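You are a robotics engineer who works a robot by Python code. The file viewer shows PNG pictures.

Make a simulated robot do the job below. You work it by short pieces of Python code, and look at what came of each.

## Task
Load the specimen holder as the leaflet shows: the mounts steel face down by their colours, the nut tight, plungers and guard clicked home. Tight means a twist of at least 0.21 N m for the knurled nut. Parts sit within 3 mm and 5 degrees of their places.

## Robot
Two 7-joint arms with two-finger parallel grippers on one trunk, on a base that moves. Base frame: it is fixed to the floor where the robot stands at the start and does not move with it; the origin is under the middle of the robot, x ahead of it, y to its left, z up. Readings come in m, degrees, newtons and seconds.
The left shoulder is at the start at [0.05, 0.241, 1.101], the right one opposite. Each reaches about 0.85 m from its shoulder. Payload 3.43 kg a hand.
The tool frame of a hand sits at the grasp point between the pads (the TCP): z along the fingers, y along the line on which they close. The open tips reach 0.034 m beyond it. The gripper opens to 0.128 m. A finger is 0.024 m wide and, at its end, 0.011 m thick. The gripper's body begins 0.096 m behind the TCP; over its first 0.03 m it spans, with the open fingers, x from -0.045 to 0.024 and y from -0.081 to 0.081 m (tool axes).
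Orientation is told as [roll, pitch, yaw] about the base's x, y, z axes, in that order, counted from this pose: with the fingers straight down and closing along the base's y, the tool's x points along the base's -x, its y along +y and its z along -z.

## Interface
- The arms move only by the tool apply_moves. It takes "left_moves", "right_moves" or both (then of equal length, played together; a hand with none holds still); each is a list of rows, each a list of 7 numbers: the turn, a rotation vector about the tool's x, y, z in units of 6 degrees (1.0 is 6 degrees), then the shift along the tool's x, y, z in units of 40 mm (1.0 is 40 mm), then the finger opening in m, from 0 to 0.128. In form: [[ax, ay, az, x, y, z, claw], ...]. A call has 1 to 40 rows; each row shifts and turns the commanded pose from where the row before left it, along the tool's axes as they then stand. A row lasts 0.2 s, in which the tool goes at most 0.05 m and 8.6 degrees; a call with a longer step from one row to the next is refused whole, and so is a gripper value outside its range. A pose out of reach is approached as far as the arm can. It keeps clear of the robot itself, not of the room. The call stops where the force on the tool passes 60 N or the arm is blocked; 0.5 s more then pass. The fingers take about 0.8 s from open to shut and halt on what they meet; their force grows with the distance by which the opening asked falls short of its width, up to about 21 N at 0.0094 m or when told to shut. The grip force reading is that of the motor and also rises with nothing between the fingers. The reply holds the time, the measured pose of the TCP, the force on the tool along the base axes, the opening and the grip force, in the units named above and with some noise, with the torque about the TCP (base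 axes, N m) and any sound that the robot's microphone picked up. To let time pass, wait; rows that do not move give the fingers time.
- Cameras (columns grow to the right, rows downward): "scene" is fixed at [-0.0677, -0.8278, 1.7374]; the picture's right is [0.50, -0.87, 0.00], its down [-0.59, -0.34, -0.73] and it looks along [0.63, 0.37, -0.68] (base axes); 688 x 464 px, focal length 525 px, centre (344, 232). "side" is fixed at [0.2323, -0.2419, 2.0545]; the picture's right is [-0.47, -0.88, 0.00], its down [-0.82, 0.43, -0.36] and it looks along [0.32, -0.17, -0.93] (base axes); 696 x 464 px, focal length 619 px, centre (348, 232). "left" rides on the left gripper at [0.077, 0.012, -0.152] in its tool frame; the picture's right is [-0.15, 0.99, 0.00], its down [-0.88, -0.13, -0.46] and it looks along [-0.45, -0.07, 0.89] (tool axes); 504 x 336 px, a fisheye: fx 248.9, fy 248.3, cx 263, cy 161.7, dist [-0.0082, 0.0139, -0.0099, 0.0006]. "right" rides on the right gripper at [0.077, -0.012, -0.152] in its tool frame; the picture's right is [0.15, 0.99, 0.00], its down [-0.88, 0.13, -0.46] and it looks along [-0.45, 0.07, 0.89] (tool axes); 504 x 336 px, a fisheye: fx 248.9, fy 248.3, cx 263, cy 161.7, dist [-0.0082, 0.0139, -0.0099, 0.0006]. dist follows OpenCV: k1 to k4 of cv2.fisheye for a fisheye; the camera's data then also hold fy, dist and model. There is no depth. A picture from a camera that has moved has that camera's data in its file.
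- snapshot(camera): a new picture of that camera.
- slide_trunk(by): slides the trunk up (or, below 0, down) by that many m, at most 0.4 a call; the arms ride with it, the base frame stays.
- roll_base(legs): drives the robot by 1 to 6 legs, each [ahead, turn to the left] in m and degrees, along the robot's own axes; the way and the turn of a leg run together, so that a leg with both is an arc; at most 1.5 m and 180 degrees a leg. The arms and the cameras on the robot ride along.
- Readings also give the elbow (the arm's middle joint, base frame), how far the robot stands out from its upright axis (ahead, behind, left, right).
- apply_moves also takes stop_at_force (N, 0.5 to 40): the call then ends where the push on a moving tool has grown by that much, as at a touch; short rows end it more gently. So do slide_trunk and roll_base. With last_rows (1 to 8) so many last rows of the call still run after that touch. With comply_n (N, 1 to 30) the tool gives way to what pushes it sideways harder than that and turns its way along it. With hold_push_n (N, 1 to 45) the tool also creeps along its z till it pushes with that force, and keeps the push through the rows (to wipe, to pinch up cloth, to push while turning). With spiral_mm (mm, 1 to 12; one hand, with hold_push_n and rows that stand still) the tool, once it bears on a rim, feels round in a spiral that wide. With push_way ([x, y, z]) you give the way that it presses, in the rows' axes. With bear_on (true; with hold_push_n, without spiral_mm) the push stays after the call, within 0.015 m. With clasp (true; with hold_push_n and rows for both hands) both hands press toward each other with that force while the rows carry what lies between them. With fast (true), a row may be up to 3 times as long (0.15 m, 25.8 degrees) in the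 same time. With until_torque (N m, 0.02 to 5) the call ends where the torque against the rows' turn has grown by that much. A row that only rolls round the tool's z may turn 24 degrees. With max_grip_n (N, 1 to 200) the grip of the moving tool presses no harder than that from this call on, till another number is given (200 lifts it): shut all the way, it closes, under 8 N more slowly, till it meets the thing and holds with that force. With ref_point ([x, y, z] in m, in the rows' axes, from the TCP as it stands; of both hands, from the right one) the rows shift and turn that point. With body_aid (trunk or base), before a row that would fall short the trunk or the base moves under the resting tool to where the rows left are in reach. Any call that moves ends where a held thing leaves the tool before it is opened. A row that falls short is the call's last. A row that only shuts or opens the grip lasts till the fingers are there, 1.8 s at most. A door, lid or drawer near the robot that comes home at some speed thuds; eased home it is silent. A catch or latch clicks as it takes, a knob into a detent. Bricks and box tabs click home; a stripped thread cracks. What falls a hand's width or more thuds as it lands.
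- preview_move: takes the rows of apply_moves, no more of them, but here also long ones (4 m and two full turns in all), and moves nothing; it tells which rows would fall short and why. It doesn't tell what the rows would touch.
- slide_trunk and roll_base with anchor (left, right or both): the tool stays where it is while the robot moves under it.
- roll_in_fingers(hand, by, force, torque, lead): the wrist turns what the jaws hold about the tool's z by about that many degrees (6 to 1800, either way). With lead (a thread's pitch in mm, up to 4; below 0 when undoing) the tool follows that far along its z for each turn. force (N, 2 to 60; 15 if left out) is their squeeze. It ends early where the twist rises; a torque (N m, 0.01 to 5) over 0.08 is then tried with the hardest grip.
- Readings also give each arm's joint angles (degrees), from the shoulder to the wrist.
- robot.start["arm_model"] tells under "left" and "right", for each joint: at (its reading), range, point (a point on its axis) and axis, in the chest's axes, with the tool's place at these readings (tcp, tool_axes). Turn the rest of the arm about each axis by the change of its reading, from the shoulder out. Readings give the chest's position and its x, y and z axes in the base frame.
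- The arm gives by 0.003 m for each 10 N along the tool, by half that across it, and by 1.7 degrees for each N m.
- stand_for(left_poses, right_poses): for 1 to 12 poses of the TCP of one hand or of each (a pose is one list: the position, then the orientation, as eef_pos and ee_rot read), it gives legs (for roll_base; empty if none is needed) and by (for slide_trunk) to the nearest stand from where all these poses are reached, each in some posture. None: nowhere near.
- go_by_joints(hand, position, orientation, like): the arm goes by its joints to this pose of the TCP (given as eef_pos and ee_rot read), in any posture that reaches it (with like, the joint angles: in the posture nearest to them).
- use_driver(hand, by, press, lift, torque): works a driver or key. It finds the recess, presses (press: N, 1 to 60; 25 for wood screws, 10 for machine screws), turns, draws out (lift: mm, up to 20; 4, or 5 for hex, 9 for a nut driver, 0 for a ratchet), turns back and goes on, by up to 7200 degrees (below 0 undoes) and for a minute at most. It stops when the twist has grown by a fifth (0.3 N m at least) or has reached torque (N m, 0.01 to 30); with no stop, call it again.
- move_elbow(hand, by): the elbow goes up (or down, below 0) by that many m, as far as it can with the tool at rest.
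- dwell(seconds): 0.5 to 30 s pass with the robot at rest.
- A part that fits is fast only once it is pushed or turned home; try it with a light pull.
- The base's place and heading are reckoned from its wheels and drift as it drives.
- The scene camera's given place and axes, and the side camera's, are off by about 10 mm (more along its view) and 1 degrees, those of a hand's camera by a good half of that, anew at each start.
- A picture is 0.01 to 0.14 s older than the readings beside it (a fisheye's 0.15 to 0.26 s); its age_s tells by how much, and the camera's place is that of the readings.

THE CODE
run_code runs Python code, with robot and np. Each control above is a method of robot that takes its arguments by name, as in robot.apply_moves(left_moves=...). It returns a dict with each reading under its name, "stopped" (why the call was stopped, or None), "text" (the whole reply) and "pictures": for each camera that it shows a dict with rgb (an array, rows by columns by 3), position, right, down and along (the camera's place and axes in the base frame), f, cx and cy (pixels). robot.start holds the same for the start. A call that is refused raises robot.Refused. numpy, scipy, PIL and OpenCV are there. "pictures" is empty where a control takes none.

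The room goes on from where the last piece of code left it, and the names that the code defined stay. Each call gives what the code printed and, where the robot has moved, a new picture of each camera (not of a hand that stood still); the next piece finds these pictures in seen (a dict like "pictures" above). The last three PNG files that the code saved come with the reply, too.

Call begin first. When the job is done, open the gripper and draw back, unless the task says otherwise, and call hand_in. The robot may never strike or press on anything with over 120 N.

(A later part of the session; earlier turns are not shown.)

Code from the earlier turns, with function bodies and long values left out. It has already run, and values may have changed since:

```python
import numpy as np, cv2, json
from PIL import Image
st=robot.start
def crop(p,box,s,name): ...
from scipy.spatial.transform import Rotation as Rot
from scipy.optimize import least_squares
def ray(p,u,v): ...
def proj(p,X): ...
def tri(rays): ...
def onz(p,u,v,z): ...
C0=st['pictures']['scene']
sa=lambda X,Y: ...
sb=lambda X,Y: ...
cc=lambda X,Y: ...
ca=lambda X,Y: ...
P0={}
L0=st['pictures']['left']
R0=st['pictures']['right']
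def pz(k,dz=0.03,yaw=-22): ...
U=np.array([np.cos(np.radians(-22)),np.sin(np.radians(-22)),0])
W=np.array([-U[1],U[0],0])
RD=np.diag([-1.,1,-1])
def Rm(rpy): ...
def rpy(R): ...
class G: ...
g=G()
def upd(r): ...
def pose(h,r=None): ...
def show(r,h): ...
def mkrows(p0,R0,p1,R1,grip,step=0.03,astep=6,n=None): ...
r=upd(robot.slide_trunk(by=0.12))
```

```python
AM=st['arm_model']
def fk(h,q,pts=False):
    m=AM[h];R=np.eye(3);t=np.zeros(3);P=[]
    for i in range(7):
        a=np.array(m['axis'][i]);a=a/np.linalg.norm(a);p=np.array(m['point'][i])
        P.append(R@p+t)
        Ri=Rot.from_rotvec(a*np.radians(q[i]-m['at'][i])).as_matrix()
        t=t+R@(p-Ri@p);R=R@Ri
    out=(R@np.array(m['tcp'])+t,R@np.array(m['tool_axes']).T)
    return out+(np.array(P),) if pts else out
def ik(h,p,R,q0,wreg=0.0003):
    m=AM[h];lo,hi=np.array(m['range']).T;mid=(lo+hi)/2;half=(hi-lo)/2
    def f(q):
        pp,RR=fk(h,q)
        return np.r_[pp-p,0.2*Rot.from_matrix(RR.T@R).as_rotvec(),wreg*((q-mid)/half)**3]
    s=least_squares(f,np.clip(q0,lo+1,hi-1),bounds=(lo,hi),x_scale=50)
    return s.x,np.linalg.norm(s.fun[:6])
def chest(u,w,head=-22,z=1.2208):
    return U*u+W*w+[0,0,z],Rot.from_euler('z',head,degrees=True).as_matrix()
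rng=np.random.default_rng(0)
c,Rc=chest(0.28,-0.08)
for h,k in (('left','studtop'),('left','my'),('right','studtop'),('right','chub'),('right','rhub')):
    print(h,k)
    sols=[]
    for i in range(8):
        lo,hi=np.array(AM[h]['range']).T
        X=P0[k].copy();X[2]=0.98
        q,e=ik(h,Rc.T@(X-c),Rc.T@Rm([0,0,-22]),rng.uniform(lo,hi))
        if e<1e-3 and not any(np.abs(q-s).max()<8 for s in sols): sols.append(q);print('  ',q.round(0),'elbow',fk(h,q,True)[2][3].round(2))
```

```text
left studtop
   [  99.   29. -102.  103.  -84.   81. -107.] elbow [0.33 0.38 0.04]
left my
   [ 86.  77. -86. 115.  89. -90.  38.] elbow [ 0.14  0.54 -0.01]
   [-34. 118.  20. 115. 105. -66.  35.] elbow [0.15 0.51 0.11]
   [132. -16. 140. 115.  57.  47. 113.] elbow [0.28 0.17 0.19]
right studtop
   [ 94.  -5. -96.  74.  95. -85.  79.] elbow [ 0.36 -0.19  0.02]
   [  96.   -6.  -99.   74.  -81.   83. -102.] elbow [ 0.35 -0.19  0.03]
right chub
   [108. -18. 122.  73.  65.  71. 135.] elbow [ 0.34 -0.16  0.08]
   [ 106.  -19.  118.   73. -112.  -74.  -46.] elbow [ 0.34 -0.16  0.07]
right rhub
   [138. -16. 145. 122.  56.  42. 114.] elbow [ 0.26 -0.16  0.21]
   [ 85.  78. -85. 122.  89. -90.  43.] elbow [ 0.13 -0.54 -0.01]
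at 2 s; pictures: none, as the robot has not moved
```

```python
c=np.array(g.last['chest position'])
for h,s in (('left',1),('right',-1)):
    q0=np.array(g.last[h+'_joint angles'])
    print(h,q0,fk(h,q0)[0]+c,g.last[h+'_eef_pos'])
    for yaw in (0,60*s,90*s):
      sols=[]
      for i in range(8):
        lo,hi=np.array(AM[h]['range']).T
        q,e=ik(h,np.array([0.03,0.70*s,1.12])-c,Rm([0,0,yaw]),rng.uniform(lo,hi) if i else q0)
        if e<1e-3 and not any(np.abs(q-s_).max()<8 for s_ in sols): sols.append(q);print('  ',yaw,q.round(0),'elbow',fk(h,q,True)[2][3].round(2))
```

```text
left [ 133.5    2.9  -82.8   62.9  -52.2  115.1 -108.3] [ 0.37299375 -0.0112359   1.33898944] [0.3723, -0.0114, 1.338]
   0 [133.  41.  69.  84.  58.  84.  50.] elbow [0.21 0.46 0.16]
   0 [ -38.  141. -108.   84. -131.  -78. -125.] elbow [0.19 0.45 0.18]
   0 [ 55. 142. -72.  84. -63.  88. 127.] elbow [-0.14  0.45  0.14]
   0 [ 65. 139. -69.  84. 108. -96. -50.] elbow [-0.15  0.46  0.1 ]
   0 [ -28.  144. -105.   84.   38.   72.   61.] elbow [0.16 0.44 0.21]
   60 [  68.  138.  -68.   84.  -75.   98. -169.] elbow [-0.15  0.46  0.09]
   60 [ -41.  141. -109.   84. -128.  -80.  -67.] elbow [0.19 0.45 0.18]
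   60 [ 26. 147. -83.  84. -32.  69. 170.] elbow [-0.06  0.43  0.23]
   60 [131.  42.  69.  84.  60.  85. 110.] elbow [0.21 0.46 0.15]
   90 [  64.  139.  -69.   84.  -71.   95. -140.] elbow [-0.15  0.46  0.1 ]
   90 [ 126.   43.   67.   84. -116.  -89.  -42.] elbow [0.22 0.47 0.13]
   90 [128.  43.  68.  84.  63.  88. 138.] elbow [0.22 0.46 0.14]
   90 [ 65. 139. -69.  84. 108. -96.  40.] elbow [-0.15  0.46  0.1 ]
   90 [ -39.  141. -108.   84.   50.   78.  145.] elbow [0.19 0.45 0.18]
right [  -9.7  144.6   45.1   80.8  -34.9  114.3 -148.3] [ 0.34129607 -0.27963179  1.37763247] [0.3418, -0.28, 1.3762]
   0 [133.  41.  69.  84.  58.  84.  50.] elbow [ 0.21 -0.46  0.16]
   0 [ 55. 142. -72.  84. -63.  88. 127.] elbow [-0.14 -0.45  0.14]
   -60 [  68.  138.  -68.   84.  -75.   98. -169.] elbow [-0.15 -0.46  0.09]
   -60 [131.  42.  69.  84.  60.  85. 109.] elbow [ 0.21 -0.46  0.15]
   -60 [ -33.  143. -107.   84.   44.   75.  118.] elbow [ 0.17 -0.44  0.2 ]
   -60 [ 126.   43.   67.   84. -116.  -89.  -72.] elbow [ 0.22 -0.47  0.13]
   -90 [  64.  139.  -69.   84.  -71.   95. -140.] elbow [-0.15 -0.46  0.1 ]
   -90 [ -41.  141. -109.   84. -128.  -80.  -37.] elbow [ 0.19 -0.45  0.18]
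at 2 s; pictures: none, as the robot has not moved
```

```python
def Rt(yaw,tilt=0):
    # yaw relative to cart; tilt about closing axis: + = fingers lean away from camera side (forward at yaw 0)
    return Rot.from_euler('z',yaw-22,degrees=True).as_matrix()@Rot.from_euler('y',-tilt,degrees=True).as_matrix()@RD
for uu,ww in ((0.27,-0.08),(0.29,-0.09)):
  c,Rc=chest(uu,ww)
  print(uu,ww)
  for h,ks in (('left',['studtop','my','mg','mk','p4','p1','p3']),('right',['studtop','chub','rhub','nut','pin1','pin2'])):
    for k in ks:
        X=P0[k].copy();X[2]=0.98
        for tilt in (0,10,20,30):
            q,e=ik(h,Rc.T@(X-c),Rc.T@Rt(0,tilt),np.array([90,20,-95,70,95,-85,75.]))
            if e<1e-3 and q[3]>20: break
        print(h,k,tilt,q.round(0),round(e,4))
```

```text
0.27 -0.08
left studtop 0 [ 97.  29. -99. 101.  95. -83.  71.] 0.0
left my 0 [ 87.  76. -88. 113.  89. -90.  37.] 0.0
left mg 0 [ 92.  49. -94.  71.  92. -88.  22.] 0.0
left mk 0 [ 94.  59. -96. 111.  91. -87.  52.] 0.0
left p4 0 [ 90.  40. -91.  52.  91. -89.  11.] 0.0
left p1 10 [ 86.  27. -75.  27.  77. -82.  -1.] 0.0
left p3 10 [ 87.  22. -82.  40.  80. -82.  18.] 0.0
right studtop 0 [ 94.  -6. -96.  71.  95. -86.  77.] 0.0
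right chub 0 [ 92.  46. -94.  69.  92. -88.  23.] 0.0
right rhub 0 [ 86.  77. -87. 120.  89. -90.  43.] 0.0
right nut 0 [ 89.  44. -89.  44.  89. -90.   0.] 0.0
right pin1 10 [ 87.  30. -83.  46.  82. -82.  16.] 0.0
right pin2 10 [ 86.  32. -80.  40.  81. -82.   7.] 0.0
0.29 -0.09
left studtop 0 [  97.   32. -100.  107.   94.  -83.   74.] 0.0
left my 0 [ 83.  80. -83. 116.  89. -90.  36.] 0.0
left mg 0 [ 92.  53. -94.  77.  92. -88.  24.] 0.0
left mk 0 [ 93.  63. -95. 116.  90. -88.  52.] 0.0
left p4 0 [ 90.  46. -92.  59.  91. -89.  13.] 0.0
left p1 10 [ 86.  35. -80.  41.  81. -82.   5.] 0.0
left p3 10 [ 87.  29. -85.  51.  82. -82.  23.] 0.0
right studtop 0 [ 94.  -7. -96.  74.  95. -85.  81.] 0.0
right chub 0 [ 92.  49. -94.  77.  92. -88.  27.] 0.0
right rhub 0 [ 85.  79. -85. 125.  89. -90.  46.] 0.0
right nut 0 [ 90.  50. -91.  56.  90. -89.   6.] 0.0
right pin1 0 [ 89.  22. -86.  33.  87. -91.  11.] 0.0
right pin2 0 [ 88.  23. -81.  23.  82. -91.  -0.] 0.0
at 2 s; pictures: none, as the robot has not moved
```

```python
c=np.array(g.last['chest position'])
for h,s in (('left',1),('right',-1)):
    X=np.array([0.36,0.33*s,1.2])
    q,e=ik(h,X-c,Rm([0,0,0]),np.array([90,70,-90,110,90,-90,40.]))
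    print(q.round(0),e)
    try:
        r=upd(robot.go_by_joints(hand=h,position=X.tolist(),orientation=[0,0,0],like=q.tolist()));show(r,h);print(r[h+'_joint angles'],r[h+'_elbow'])
    except robot.Refused as ex: print('refused',ex)
print(g.last['text'])
```

```text
[ 134.   66. -101.  109.  117. -112.   46.] 4.685530987996297e-07
left t 7.5 p [0.3596, 0.3303, 1.2007] rot [-0.3, -0.1, 0.3] F [1.0, 0.4, 0.2] M [0.05, -0.02, -0.03] w 0.1281 gf 0.1 | stop: None
[135.9, 66.0, -103.2, 108.6, 117.5, -110.9, 45.9] [0.151, 0.5176, 1.3199]
[ 134.   66. -101.  109.  117. -112.   46.] 4.686287439779922e-07
right t 13.4 p [0.3603, -0.3303, 1.1998] rot [0.1, 0.1, 0.0] F [-0.1, 0.5, 0.8] M [-0.01, -0.02, -0.03] w 0.1278 gf 0.1 | stop: None
[133.6, 66.2, -100.8, 108.8, 116.9, -111.6, 46.1] [0.1562, -0.5167, 1.3161]
clock: 13.4
left_eef_pos: [0.3596, 0.3298, 1.2006]
left_ee_rot: [-0.2, -0.1, 0.2]
left_contact_force: [0.7, 0.2, -0.7]
left_moment: [0.01, 0.0, 0.0]
left_grip_width: 0.1281
left_gripper_force: 0.1
left_joint angles: [135.7, 66.1, -103.4, 108.9, 117.3, -110.6, 45.9]
left_elbow: [0.1506, 0.5167, 1.3215]
right_eef_pos: [0.3603, -0.3303, 1.1998]
right_ee_rot: [0.1, 0.1, 0.0]
right_contact_force: [-0.1, 0.5, 0.8]
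right_moment: [-0.01, -0.02, -0.03]
right_grip_width: 0.1278
right_gripper_force: 0.1
right_joint angles: [133.6, 66.2, -100.8, 108.8, 116.9, -111.6, 46.1]
right_elbow: [0.1562, -0.5167, 1.3161]
trunk travel left (down, up): [-0.392, 0.009]
robot x, y, heading: [0.0003, -0.0002, 0.2]
stands out: [0.408, 0.28, 0.583, 0.582]
chest position: [-0.0004, -0.0, 1.2204]
chest axes: [[1.0, 0.0, 0.0], [0.0, 1.0, 0.0], [0.0, 0.0, 1.0]]
at 13 s; pictures: scene, right, left, side
```

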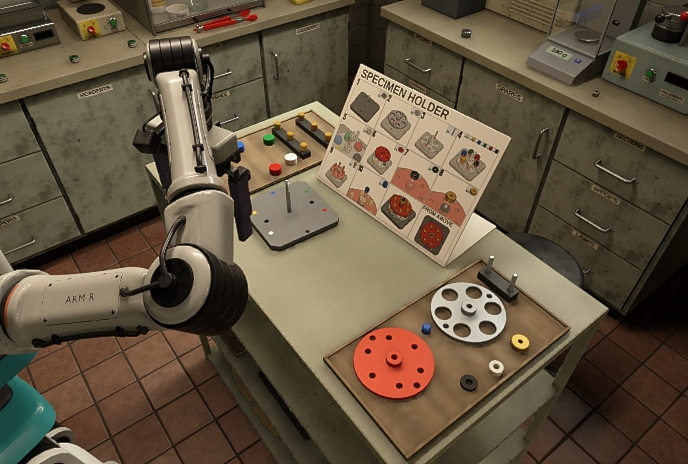

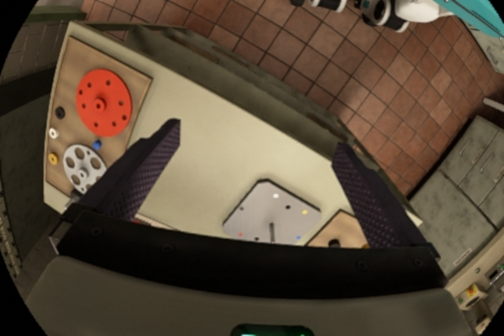

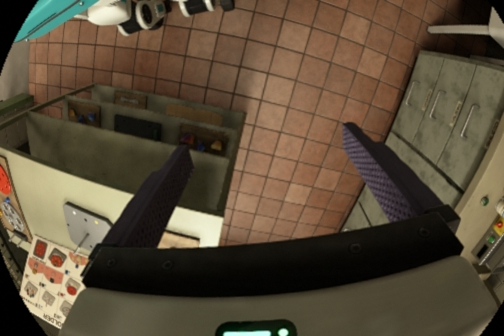

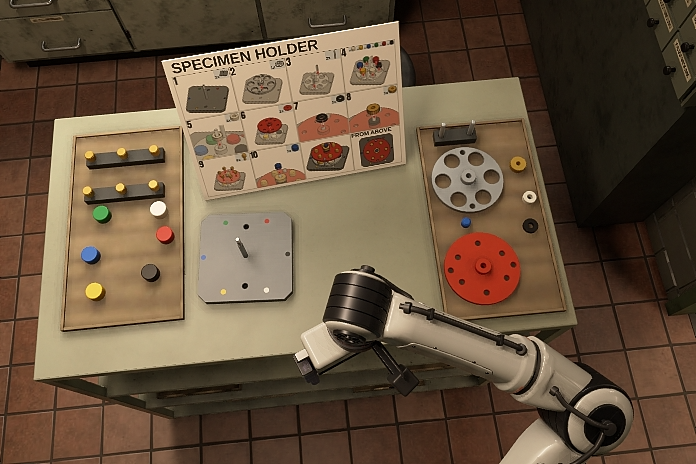

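```python
g.log=[]
def move(h,p1,R1=None,grip=None,step=0.03,astep=6,n=None,check=True,pad=0,quiet=False,**kw):
    p0,R0=pose(h)
    if R1 is None: R1=R0
    if grip is None: grip=g.grip[h]
    rows=mkrows(p0,R0,np.asarray(p1,float),R1,grip,step,astep,n)+[[0.]*6+[grip]]*pad
    if check:
        t=robot.preview_move(**{h+'_moves':rows})['text']
        if 'every row is in reach' not in t: raise RuntimeError(t)
    g.grip[h]=grip
    r=upd(robot.apply_moves(**{h+'_moves':rows},**kw))
    if not quiet: show(r,h)
    return r
r=move('left',[0.28,0.30,0.98],Rm([-15,15,0]))
print(r['text']);print(r['pictures'].keys())
```

```text
left t 15.5 p [0.2764, 0.3038, 0.9802] rot [-14.7, 15.3, -0.2] F [-0.4, -0.6, 0.4] M [0.02, 0.01, 0.0] w 0.1281 gf 0.0 | stop: None
clock: 15.5
left_eef_pos: [0.2764, 0.3038, 0.9802]
left_ee_rot: [-14.7, 15.3, -0.2]
left_contact_force: [-0.4, -0.6, 0.4]
left_moment: [0.02, 0.01, 0.0]
left_grip_width: 0.1281
left_gripper_force: 0.0
left_joint angles: [108.6, 83.7, -114.2, 125.9, 109.5, -85.8, 41.8]
left_elbow: [0.1017, 0.5479, 1.2318]
right_eef_pos: [0.3603, -0.3303, 1.1997]
right_ee_rot: [0.1, 0.0, 0.1]
right_contact_force: [-0.5, 0.2, -0.1]
right_moment: [-0.02, 0.0, 0.0]
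right_grip_width: 0.1278
right_gripper_force: 0.1
right_joint angles: [133.6, 66.2, -100.7, 108.9, 116.9, -111.6, 46.2]
right_elbow: [0.1562, -0.5167, 1.3161]
left joints allow a turn about the tool's z of: [210.0, -130.0]
trunk travel left (down, up): [-0.392, 0.009]
robot x, y, heading: [0.0003, -0.0002, 0.2]
stands out: [0.408, 0.28, 0.611, 0.582]
chest position: [-0.0004, -0.0001, 1.2204]
chest axes: [[1.0, 0.0, 0.0], [0.0, 1.0, 0.0001], [0.0, -0.0001, 1.0]]
dict_keys([])
at 15 s; pictures: scene, left, side
```

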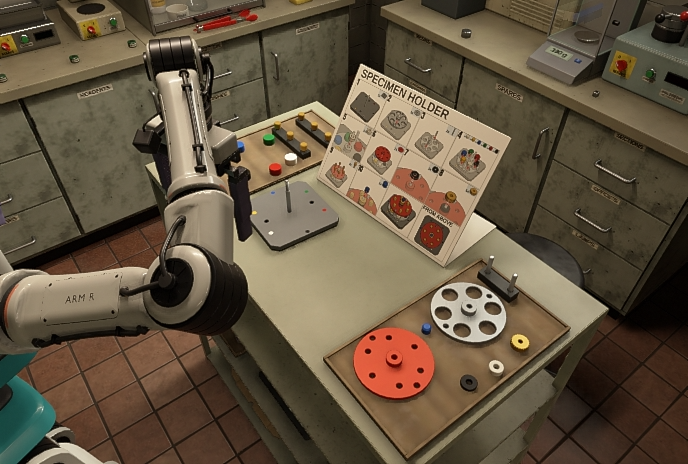

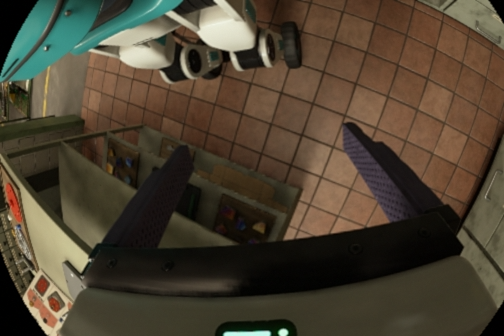

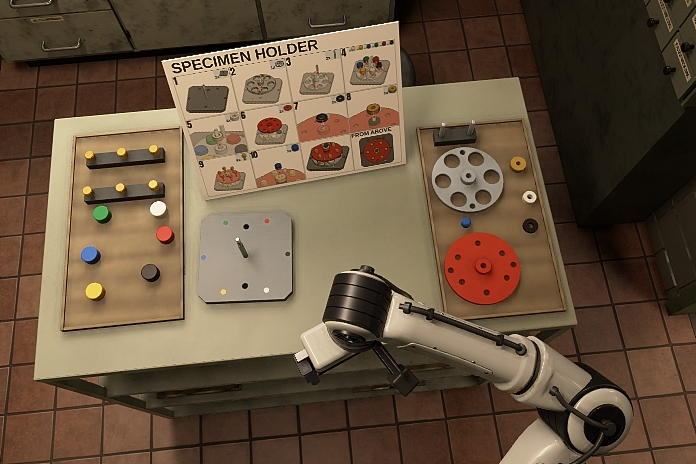

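```python
print([onz(seen['left'],293,68,z).round(3) for z in (0.05,0.1)])
def mkrows(p0,R0,p1,R1,grip,step=0.03,astep=6,n=None):
    rv=Rot.from_matrix(R0.T@R1).as_rotvec()
    if n is None: n=max(1,int(np.ceil(max(np.linalg.norm(p1-p0)/step,np.degrees(np.linalg.norm(rv))/astep))))
    rows=[];R=R0.copy();dR=Rot.from_rotvec(rv/n).as_matrix();hR=Rot.from_rotvec(rv/n/2).as_matrix()
    for i in range(n):
        d=(R@hR).T@(p1-p0)/n
        rows.append([*(np.degrees(rv/n)/6),*(d/0.04),grip]);R=R@dR
    return [[float(x) for x in r] for r in rows]
r=move('left',[0.36,0.33,1.18],Rm([0,0,0]))
r=upd(robot.roll_base(legs=[[0,-62.6],[0.131,0],[0,40.4],[0.10,0]]));print(r['text'])
```

```text
[array([0.067, 0.182, 0.05 ]), array([0.075, 0.19 , 0.1  ])]
left t 17.5 p [0.3666, 0.3321, 1.1801] rot [-0.1, -0.1, 0.0] F [0.0, -0.4, 0.4] M [0.01, 0.03, 0.0] w 0.1281 gf 0.0 | stop: None
clock: 24.4
left_eef_pos: [0.6224, -0.0026, 1.178]
left_ee_rot: [0.0, 0.0, -23.6]
left_contact_force: [-0.5, -0.3, 0.2]
left_moment: [0.03, 0.02, -0.02]
left_grip_width: 0.1281
left_gripper_force: 0.0
left_joint angles: [131.1, 67.4, -101.8, 110.3, 114.4, -108.9, 45.5]
left_elbow: [0.5075, 0.2531, 1.3103]
right_eef_pos: [0.352, -0.6064, 1.1996]
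right_ee_rot: [0.0, 0.0, -23.5]
right_contact_force: [-0.6, 0.7, 0.3]
right_moment: [0.01, 0.02, 0.01]
right_grip_width: 0.1278
right_gripper_force: 0.0
right_joint angles: [133.4, 66.3, -100.6, 108.9, 116.8, -111.5, 46.1]
right_elbow: [0.0909, -0.6955, 1.3166]
trunk travel left (down, up): [-0.393, 0.008]
robot x, y, heading: [0.1529, -0.1629, -23.6]
stands out: [0.415, 0.28, 0.585, 0.582]
chest position: [0.1544, -0.1587, 1.2226]
chest axes: [[0.9158, -0.4016, -0.0008], [0.4016, 0.9158, 0.0], [0.0007, -0.0003, 1.0]]
at 24 s; pictures: scene, right, left, side
```

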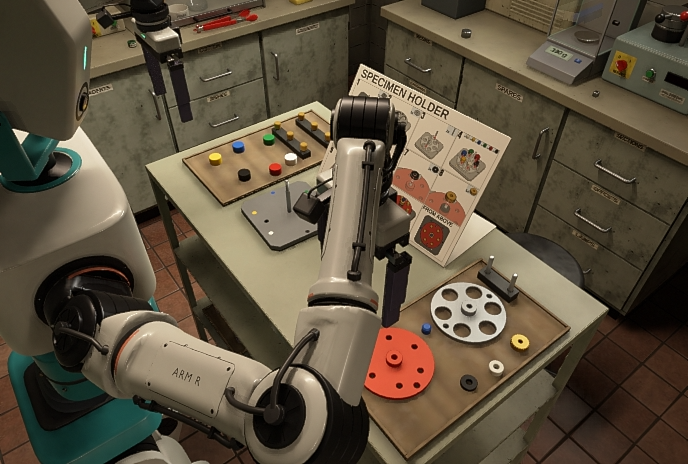

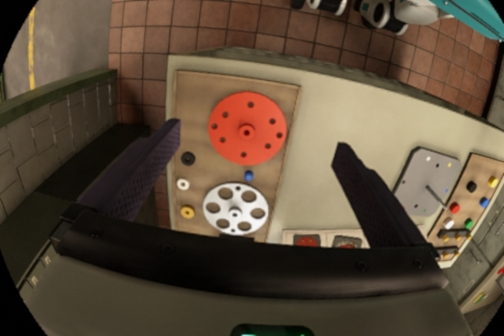

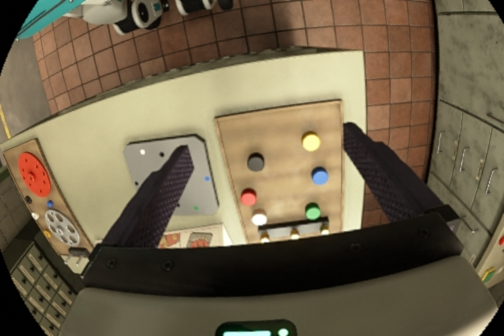

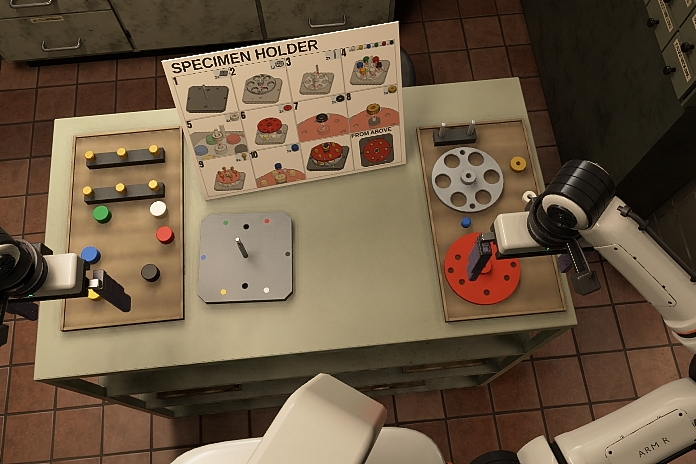

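```python
x,y,hd=g.last['robot x, y, heading'];B=np.array([x,y,0]);Rb=Rot.from_euler('z',hd,degrees=True).as_matrix()
for h,pts in (('left',[(363,52),(250,59),(150,78),(60,112)]),('right',[(168,56),(260,62),(360,85),(450,122)])):
    for uv in pts:
        print(h,uv,(Rb.T@(onz(seen[h],*uv,0.92)-B)).round(3))
print(tri([ray(seen['left'],190,14),ray(seen['right'],375,25)]))
print(Rb.T@(tri([ray(seen['left'],147,28),ray(seen['right'],330,10)])[0]-B))
crop(seen['left'],(0,0,504,260),2.6,'a.png');crop(seen['right'],(0,0,504,260),2.6,'b.png')
```

```text
left (363, 52) [0.318 0.51  0.92 ]
left (250, 59) [0.312 0.32  0.92 ]
left (150, 78) [0.308 0.142 0.92 ]
left (60, 112) [ 0.315 -0.106  0.92 ]
right (168, 56) [ 0.318 -0.503  0.92 ]
right (260, 62) [ 0.313 -0.339  0.92 ]
right (360, 85) [ 0.32  -0.154  0.92 ]
right (450, 122) [0.342 0.093 0.92 ]
(array([ 0.2906616 , -0.12440107,  0.36792711]), [np.float64(0.007744557987697047), np.float64(0.007744557987697063)])
[ 0.10694728 -0.10277165  0.35497313]
at 24 s; pictures: a.png, b.png
```

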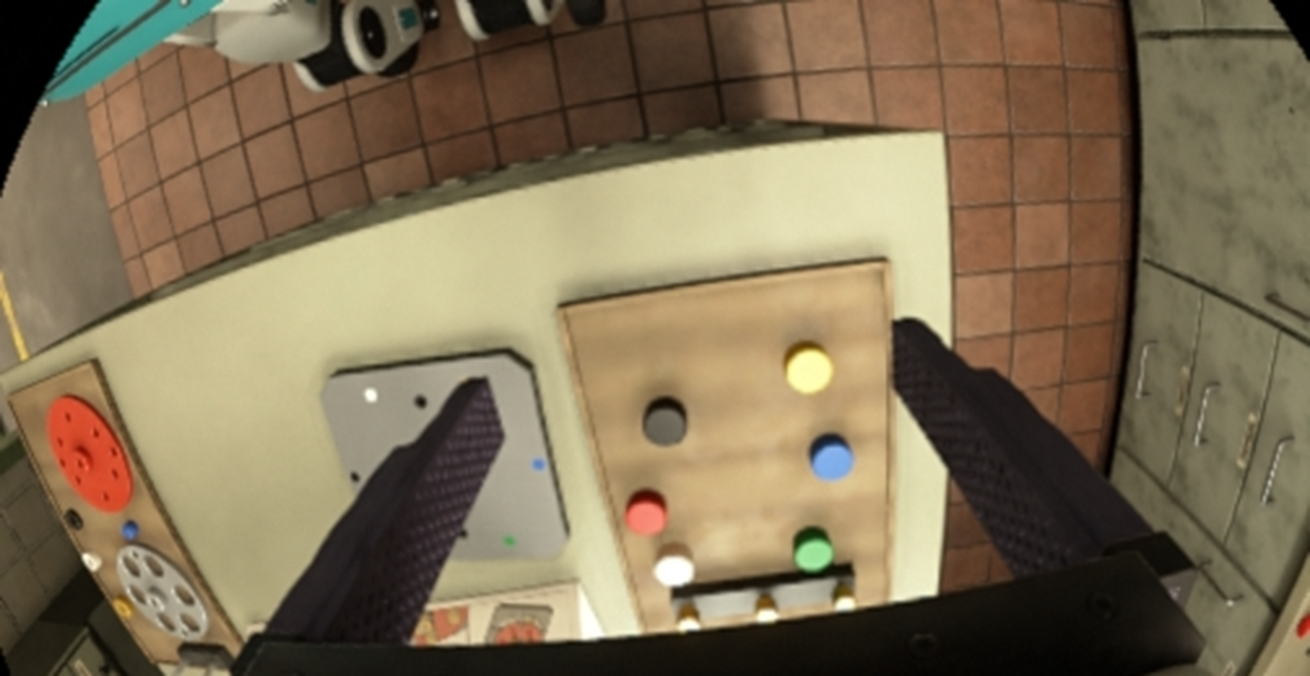

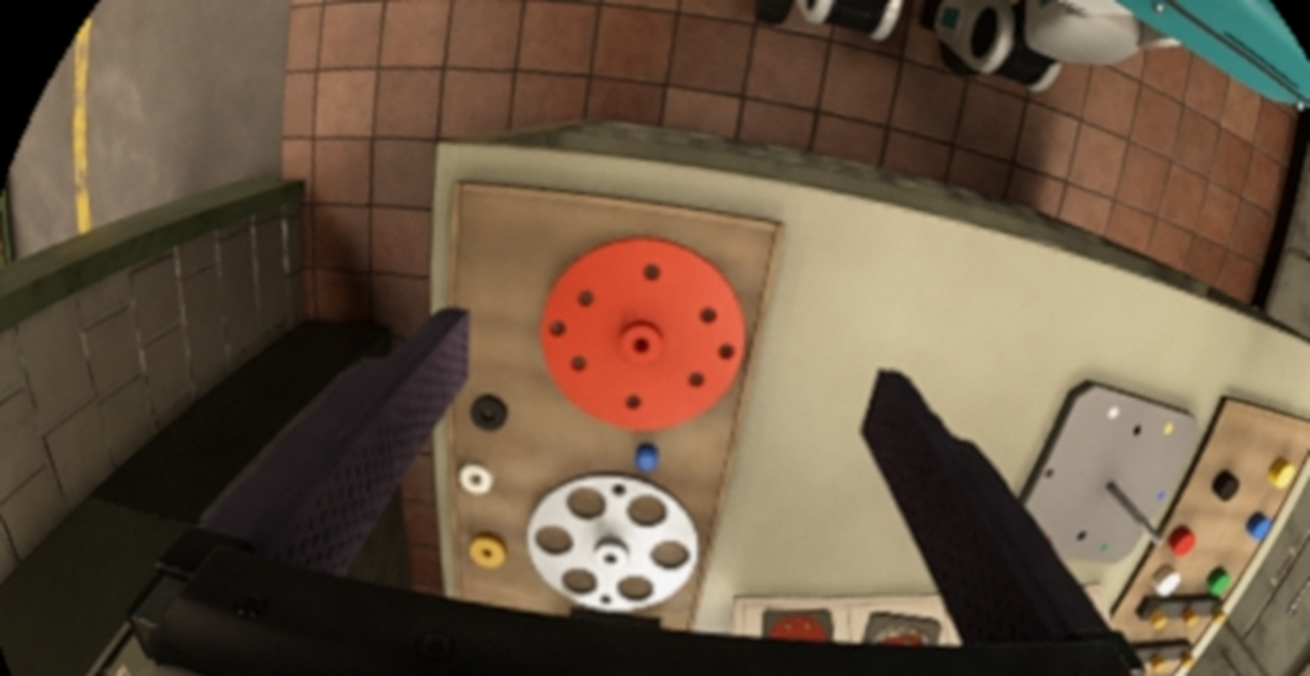

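```python
r=upd(robot.roll_base(legs=[[0.095,0]]));print(r['text'])
r=upd(robot.dwell(seconds=1));print(r['text'])
```

```text
clock: 27.2
left_eef_pos: [0.6488, -0.0141, 1.1788]
left_ee_rot: [-0.1, -0.1, -23.6]
left_contact_force: [-0.2, -0.3, -0.1]
left_moment: [0.02, 0.02, 0.02]
left_grip_width: 0.1281
left_gripper_force: 0.0
left_joint angles: [131.1, 67.4, -101.8, 110.3, 114.4, -108.9, 45.5]
left_elbow: [0.5314, 0.243, 1.311]
right_eef_pos: [0.3768, -0.6178, 1.2011]
right_ee_rot: [0.0, 0.0, -23.5]
right_contact_force: [0.0, 0.3, 0.2]
right_moment: [-0.01, -0.01, -0.01]
right_grip_width: 0.1278
right_gripper_force: 0.0
right_joint angles: [133.4, 66.2, -100.6, 108.9, 116.8, -111.6, 46.1]
right_elbow: [0.1157, -0.7059, 1.3167]
trunk travel left (down, up): [-0.393, 0.008]
robot x, y, heading: [0.1787, -0.1722, -23.7]
stands out: [0.414, 0.28, 0.585, 0.582]
chest position: [0.1789, -0.1706, 1.2213]
chest axes: [[0.9157, -0.4019, 0.0], [0.4019, 0.9157, 0.0], [0.0, 0.0, 1.0]]
stops so far: 1
stopped in leg 1: the robot was blocked (the scanner: something stands in the base's way); the commanded pose is now the measured one
clock: 28.2
left_eef_pos: [0.6488, -0.0141, 1.1788]
left_ee_rot: [-0.1, -0.1, -23.6]
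left_contact_force: [-0.1, 0.5, -0.7]
left_mean force: [-0.14, 0.11, -0.34]
left_moment: [0.0, -0.05, -0.01]
left_grip_width: 0.1281
left_gripper_force: 0.0
left_joint angles: [131.1, 67.4, -101.8, 110.3, 114.4, -108.9, 45.5]
left_elbow: [0.5314, 0.243, 1.311]
right_eef_pos: [0.3768, -0.6178, 1.201]
right_ee_rot: [0.0, 0.0, -23.5]
right_contact_force: [-0.5, 0.3, 0.3]
right_mean force: [0.13, 0.11, 0.09]
right_moment: [0.0, 0.03, -0.01]
right_grip_width: 0.1278
right_gripper_force: 0.1
right_joint angles: [133.4, 66.2, -100.6, 108.9, 116.8, -111.6, 46.1]
right_elbow: [0.1157, -0.7059, 1.3167]
trunk travel left (down, up): [-0.393, 0.008]
robot x, y, heading: [0.1787, -0.1722, -23.7]
stands out: [0.414, 0.28, 0.585, 0.582]
chest position: [0.1789, -0.1706, 1.2213]
chest axes: [[0.9157, -0.4019, 0.0], [0.4019, 0.9157, 0.0], [0.0, 0.0, 1.0]]
stops so far: 1
at 28 s; pictures: scene, right, left, side
```

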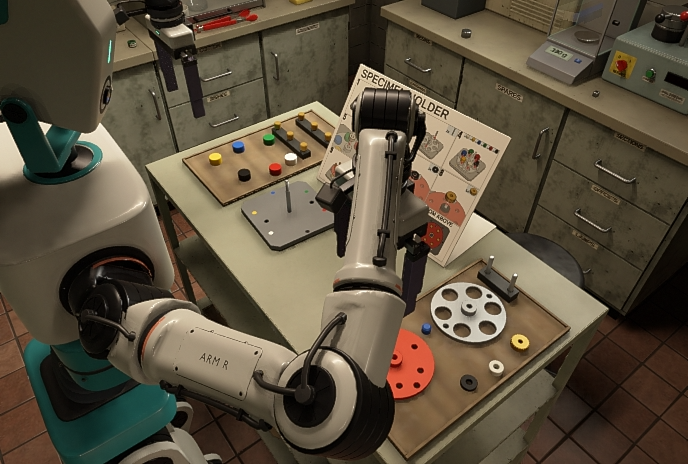

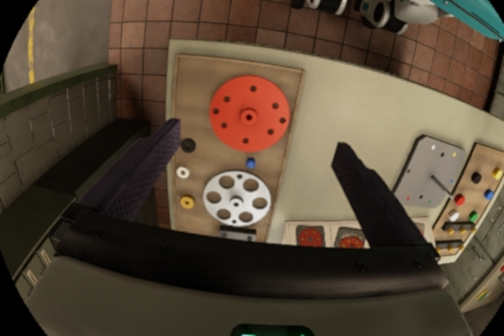

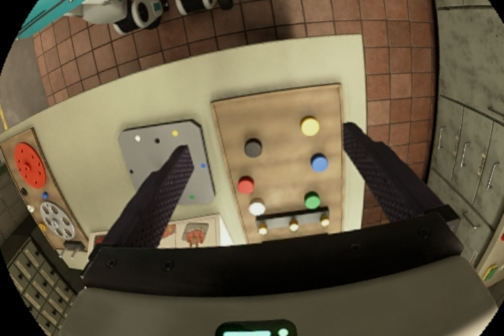

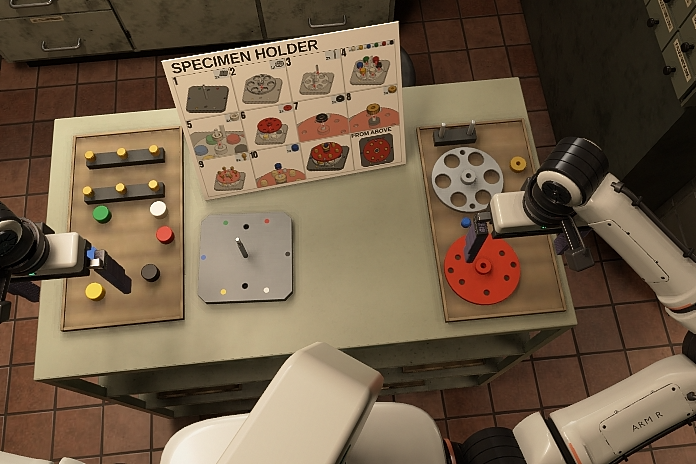

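```python
HD=-23.7
def Rt(yaw,tilt=0):
    return Rot.from_euler('z',yaw+HD,degrees=True).as_matrix()@Rot.from_euler('y',-tilt,degrees=True).as_matrix()@RD
U=np.array([np.cos(np.radians(HD)),np.sin(np.radians(HD)),0]);W=np.array([-U[1],U[0],0]);Z=np.array([0,0,1.])
def ikw(h,X,R,q0=None):
    c=np.array(g.last['chest position']);Rc=np.array(g.last['chest axes'])
    return ik(h,Rc@(np.asarray(X)-c),Rc@R,np.array([90,20,-95,70,95,-85,75.]) if q0 is None else np.array(q0,float))
c=np.array(g.last['chest position']);Rc=np.array(g.last['chest axes'])
for h in ('left','right'):
    p,R=fk(h,g.last[h+'_joint angles']);print(Rc.T@p+c,g.last[h+'_eef_pos'])
for h,ks in (('left',['studtop','my','mg','mw','mk','p4','p6','p1','p3']),('right',['studtop','chub','rhub','nut','spacer','pin1','pin2'])):
    for k in ks:
        X=P0[k].copy();X[2]=0.98
        for tilt in (0,5,10,15,20,25,30,35):
            q,e=ikw(h,X,Rt(0,tilt))
            if e<1e-3 and q[3]>15: break
        print(h,k,tilt,q.round(0),round(e,4))
tgt=P0['rhub']*[1,1,0]+[0,0,1.10]+0.1*U
r=move('right',tgt,Rt(30,10));print(tgt,rpy(Rt(30,10)))
for i in range(3):
    r=upd(robot.dwell(seconds=0.5));show(r,'right')
```

```text
[ 0.64788042 -0.01373852  1.17781621] [0.6488, -0.0141, 1.1788]
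[ 0.37593703 -0.6174831   1.19972236] [0.3768, -0.6178, 1.201]
left studtop 0 [ 96.  30. -99.  94.  95. -84.  63.] 0.0
left my 0 [ 88.  73. -89. 104.  89. -90.  31.] 0.0
left mg 0 [ 90.  44. -92.  57.  91. -89.  13.] 0.0
left mw 0 [ 92.  37. -94.  64.  92. -88.  28.] 0.0
left mk 0 [ 93.  58. -95. 103.  91. -87.  45.] 0.0
left p4 0 [ 88.  31. -83.  27.  84. -91.  -3.] 0.0
left p6 0 [ 89.  26. -90.  43.  90. -90.  17.] 0.0
left p1 20 [ 82.  31. -66.  29.  71. -73.  -4.] 0.0
left p3 15 [ 85.  19. -74.  29.  73. -78.   9.] 0.0
right studtop 0 [ 91. -14. -93.  53.  93. -88.  67.] 0.0
right chub 0 [ 90.  33. -91.  50.  91. -89.  17.] 0.0
right rhub 0 [ 92.  66. -93. 110.  90. -88.  44.] 0.0
right nut 5 [ 87.  33. -80.  30.  82. -87.  -4.] 0.0
right spacer 0 [ 90.  50. -91.  59.  91. -89.   9.] 0.0
right pin1 15 [ 85.  17. -73.  27.  72. -78.  10.] 0.0
right pin2 20 [ 82.  27. -72.  36.  71. -74.   8.] 0.0
right t 30.1 p [0.524, -0.6846, 1.0956] rot [0.2, -9.7, 5.9] F [-1.3, -0.5, 0.0] M [-0.02, 0.0, 0.01] w 0.1278 gf 0.1 | stop: None
[ 0.52784449 -0.67892551  1.1       ] [  0.  -10.    6.3]
right t 30.6 p [0.5241, -0.6845, 1.0961] rot [0.1, -9.9, 6.1] F [-0.6, -0.5, -0.1] M [0.03, 0.01, 0.01] w 0.1278 gf 0.0 | stop: None
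right t 31.1 p [0.5247, -0.6845, 1.0971] rot [0.1, -9.9, 6.1] F [-0.8, 0.3, 0.3] M [-0.01, -0.01, -0.01] w 0.1278 gf 0.0 | stop: None
right t 31.6 p [0.5246, -0.6845, 1.0971] rot [0.1, -9.9, 6.1] F [0.1, -0.1, 1.4] M [-0.02, -0.02, 0.0] w 0.1278 gf 0.0 | stop: None
at 32 s; pictures: scene, right, side
```

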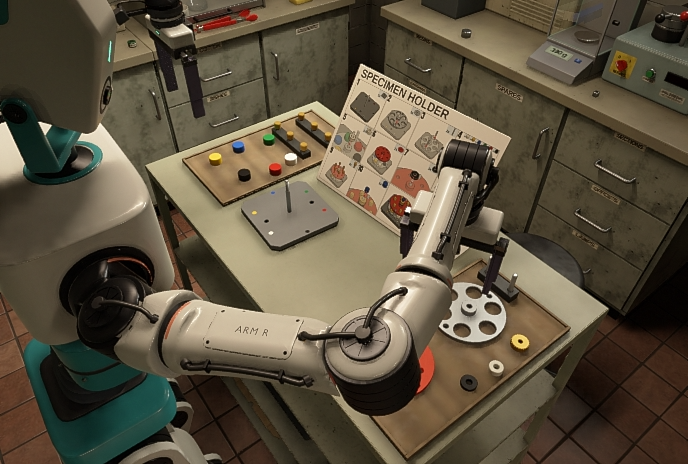

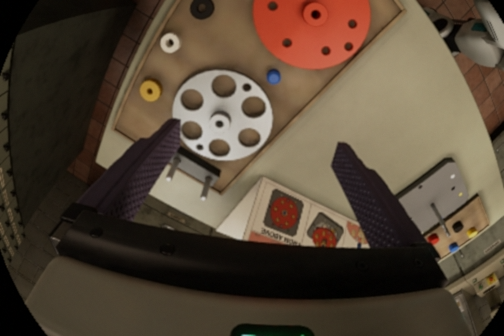

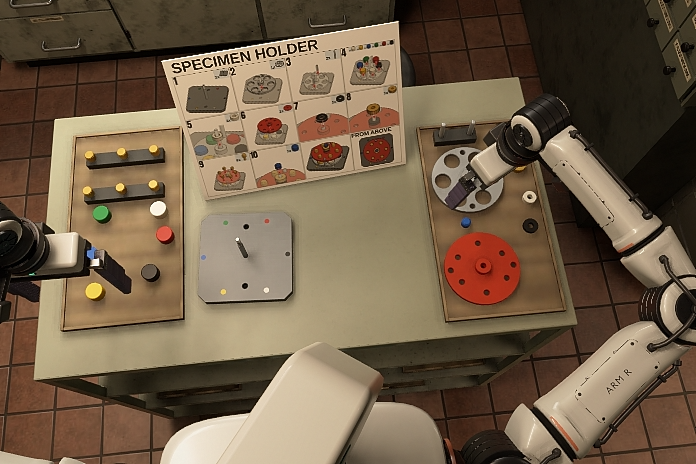

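```python
def mkrows(p0,R0,p1,R1,grip,step=0.03,astep=6,n=None):
    rv=Rot.from_matrix(R0.T@R1).as_rotvec()
    if n is None: n=max(1,int(np.ceil(max(np.linalg.norm(p1-p0)/step,np.degrees(np.linalg.norm(rv))/astep))))
    rows=[];R=R0.copy();dR=Rot.from_rotvec(rv/n).as_matrix()
    for i in range(n):
        d=R.T@(p1-p0)/n
        rows.append([*(np.degrees(rv/n)/6),*(d/0.04),grip]);R=R@dR
    return [[float(x) for x in r] for r in rows]
def dwell(s=0.5): return upd(robot.dwell(seconds=s))
def perr(h,p,R):
    p0,R0=pose(h);return np.asarray(p)-p0,np.degrees(Rot.from_matrix(R@R0.T).as_rotvec())
def goto(h,p,R=None,tol=0.0004,atol=0.25,it=3,quiet=False,**kw):
    p=np.asarray(p,float)
    if R is None: R=pose(h)[1]
    r=move(h,p,R,quiet=True,**kw)
    if r['stopped']: show(r,h);raise RuntimeError('stopped '+str(r['stopped']))
    for i in range(it):
        r=dwell(0.8);e,a=perr(h,p,R)
        if np.linalg.norm(e)<tol and np.linalg.norm(a)<atol: break
        if i<it-1: r=move(h,p,R,quiet=True,check=False)
    if not quiet: print(h,'at',r[h+'_eef_pos'],r[h+'_ee_rot'],'err mm',(e*1000).round(1),'deg',a.round(2),'it',i,'t',r['clock'],'w',r[h+'_grip_width'])
    return r
g.pics=[]
def snap(h,tag=''):
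    r=robot.snapshot(camera=h);upd(r);p=dict(r['pictures'][h]);p['cam']=h;p['tag']=tag
    if h in('left','right'): p['tp'],p['tR']=pose(h);p['w']=g.last[h+'_grip_width']
    g.pics.append(p);p['i']=len(g.pics)-1
    return p
def sheet(ims,name,cols=3,s=1):
    ims=[i['rgb'] if isinstance(i,dict) else i for i in ims]
    H=max(i.shape[0] for i in ims);Wd=max(i.shape[1] for i in ims);rows=(len(ims)+cols-1)//cols
    o=np.zeros((H*rows,Wd*cols,3),np.uint8)
    for k,i in enumerate(ims): o[k//cols*H:k//cols*H+i.shape[0],k%cols*Wd:k%cols*Wd+i.shape[1]]=i
    im=Image.fromarray(o)
    if s!=1: im=im.resize((int(im.width*s),int(im.height*s)),Image.LANCZOS)
    im.save(name)
pl=pose('left')[0]
goto('left',pl+0.12*W-0.03*U,Rt(0))
PC=np.array([0.668,-0.251,0.])
goto('right',PC+Z*1.15-0.06*W,Rt(20))
p=snap('right');print(robot.snapshot(camera='right').keys());print(g.last['text'])
```

```text
left at [0.6687, 0.1079, 1.1789] [0.3, 0.3, -23.6] err mm [ 0.9 -0.1 -0.1] deg [-0.4  -0.15 -0.1 ] it 2 t 36.5 w 0.1281
right at [0.6432, -0.3061, 1.1503] [0.2, 0.0, -4.0] err mm [ 0.7  0.2 -0.3] deg [-0.2   0.01  0.3 ] it 2 t 43.4 w 0.1278
dict_keys(['stopped', 'text', 'taken', 'pictures'])
clock: 43.4
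left_eef_pos: [0.6686, 0.1076, 1.1792]
left_ee_rot: [0.3, 0.3, -23.6]
left_contact_force: [0.0, -0.6, -0.2]
left_mean force: [-0.16, 0.15, 0.21]
left_moment: [0.02, -0.01, 0.02]
left_grip_width: 0.1281
left_gripper_force: 0.0
left_joint angles: [163.6, 79.7, -134.3, 104.4, 108.3, -115.3, 24.1]
left_elbow: [0.4766, 0.2919, 1.2805]
right_eef_pos: [0.6432, -0.3061, 1.1503]
right_ee_rot: [0.2, 0.0, -4.0]
right_contact_force: [1.0, 0.1, 0.2]
right_mean force: [0.0, 0.0, 0.12]
right_moment: [-0.07, -0.01, 0.01]
right_grip_width: 0.1278
right_gripper_force: 0.1
right_joint angles: [115.4, -4.5, -97.2, 59.4, 116.4, -95.1, 43.7]
right_elbow: [0.4009, -0.4873, 1.3487]
trunk travel left (down, up): [-0.393, 0.008]
robot x, y, heading: [0.1787, -0.1722, -23.7]
stands out: [0.526, 0.28, 0.606, 0.296]
chest position: [0.1796, -0.1707, 1.2203]
chest axes: [[0.9157, -0.4019, 0.0], [0.4019, 0.9157, 0.0], [0.0, 0.0, 1.0]]
stops so far: 1
at 43 s; pictures: scene, right, left, side
```

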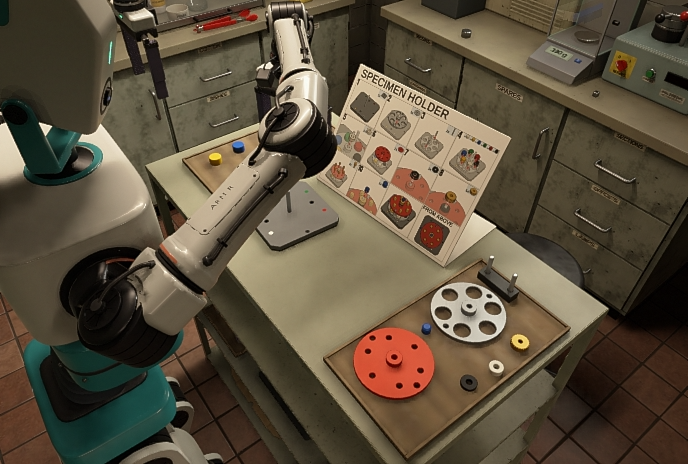

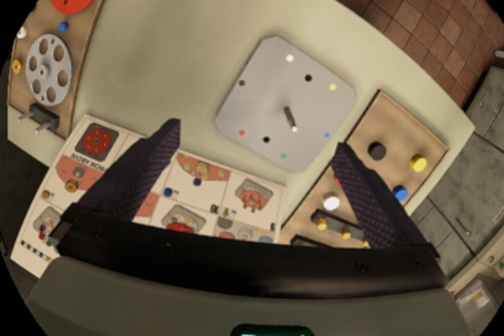

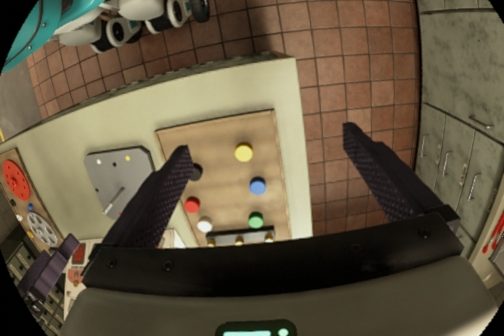

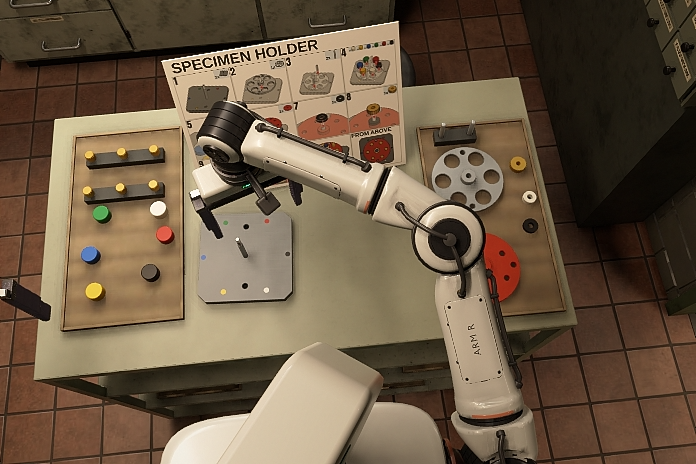

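```python
move('left',pose('left')[0]-0.09*Z,quiet=True)
def Rt3(yaw,tilt=0,roll=0): return Rot.from_euler('z',yaw+HD,degrees=True).as_matrix()@Rot.from_euler('y',-tilt,degrees=True).as_matrix()@Rot.from_euler('x',roll,degrees=True).as_matrix()@RD
views=[(0,0,0,-0.01,-0.02,1.09),(-25,0,0,-0.03,-0.02,1.09),(0,20,0,-0.03,-0.02,1.09),(30,0,15,-0.0,-0.03,1.09),(60,0,0,0,-0.01,1.085),(90,0,0,0,0,1.085),(120,0,0,0,-0.01,1.085),(90,20,0,0,-0.03,1.09),(60,10,-15,-0.03,-0.02,1.10),(30,-8,0,-0.04,-0.04,1.10)]
cal_r=[g.pics[0]]
for yaw,tilt,roll,du,dw,z in views:
    try:
        goto('right',PC+Z*z+du*U+dw*W,Rt3(yaw,tilt,roll),it=1);dwell(0.7)
        cal_r.append(snap('right','cal'));print(g.last['right_joint angles'])
    except RuntimeError as e: print(yaw,tilt,e)
sheet(cal_r,'a.png',3)
```

```text
right at [0.6496, -0.266, 1.0898] [-0.1, 0.1, -23.3] err mm [1.2 0.7 0.2] deg [ 0.05 -0.13 -0.4 ] it 0 t 46.6 w 0.1278
[110.7, -10.6, -100.5, 57.9, 114.8, -89.3, 66.0]
right at [0.6333, -0.256, 1.0873] [0.2, -0.2, -48.5] err mm [-0.8 -1.3  2.7] deg [ 0.02  0.28 -0.2 ] it 0 t 49.4 w 0.1278
[113.1, -9.2, -102.8, 64.6, 117.5, -85.6, 95.1]
right at [0.6327, -0.2577, 1.0917] [0.1, -20.0, -23.8] err mm [-0.2  0.4 -1.7] deg [-0.09  0.04  0.07] it 0 t 52.5 w 0.1278
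[120.7, -6.3, -105.0, 84.9, 102.5, -75.1, 88.3]
right at [0.6551, -0.2776, 1.0905] [15.3, 0.1, 6.1] err mm [ 0.8 -0.9 -0.5] deg [-0.29 -0.13  0.2 ] it 0 t 55.9 w 0.1278
[104.5, -1.1, -94.0, 60.7, 117.6, -85.3, 31.8]
right at [0.6647, -0.2603, 1.0844] [-0.2, 0.4, 36.2] err mm [-0.7  0.1  0.6] deg [ 0.4 -0.2  0.1] it 0 t 58.9 w 0.1278
[106.7, -13.8, -96.8, 51.4, 109.3, -92.2, 4.6]
right at [0.6683, -0.2507, 1.0857] [-0.1, 0.1, 66.5] err mm [-0.3 -0.3 -0.7] deg [ 0.13  0.05 -0.2 ] it 0 t 62.0 w 0.1278
[105.5, -15.7, -94.7, 48.9, 106.9, -93.3, -25.8]
right at [0.6638, -0.2611, 1.0842] [-0.2, 0.2, 96.2] err mm [0.2 0.9 0.8] deg [0.18 0.22 0.1 ] it 0 t 64.8 w 0.1278
[105.2, -13.0, -93.4, 52.6, 105.7, -93.5, -54.3]
right at [0.6545, -0.2784, 1.0894] [0.2, -20.3, 66.3] err mm [ 1.4 -0.1  0.6] deg [-0.35 -0.05 -0.07] it 0 t 67.9 w 0.1278
[101.0, 7.2, -89.0, 75.7, 107.6, -76.1, -21.6]
right at [0.6343, -0.2564, 1.1005] [-15.1, -9.9, 36.2] err mm [-1.8 -0.9 -0.5] deg [ 0.14 -0.02  0.12] it 0 t 71.2 w 0.1278
[116.4, -5.0, -99.2, 82.4, 99.9, -80.6, 27.6]
right at [0.614, -0.2717, 1.1017] [-0.2, 8.0, 6.3] err mm [ 1.3  0.2 -1.7] deg [ 0.2   0.02 -0.03] it 0 t 74.5 w 0.1278
[110.4, -9.5, -98.2, 59.2, 117.9, -97.2, 37.6]
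at 75 s; pictures: scene, right, left, side, a.png
```

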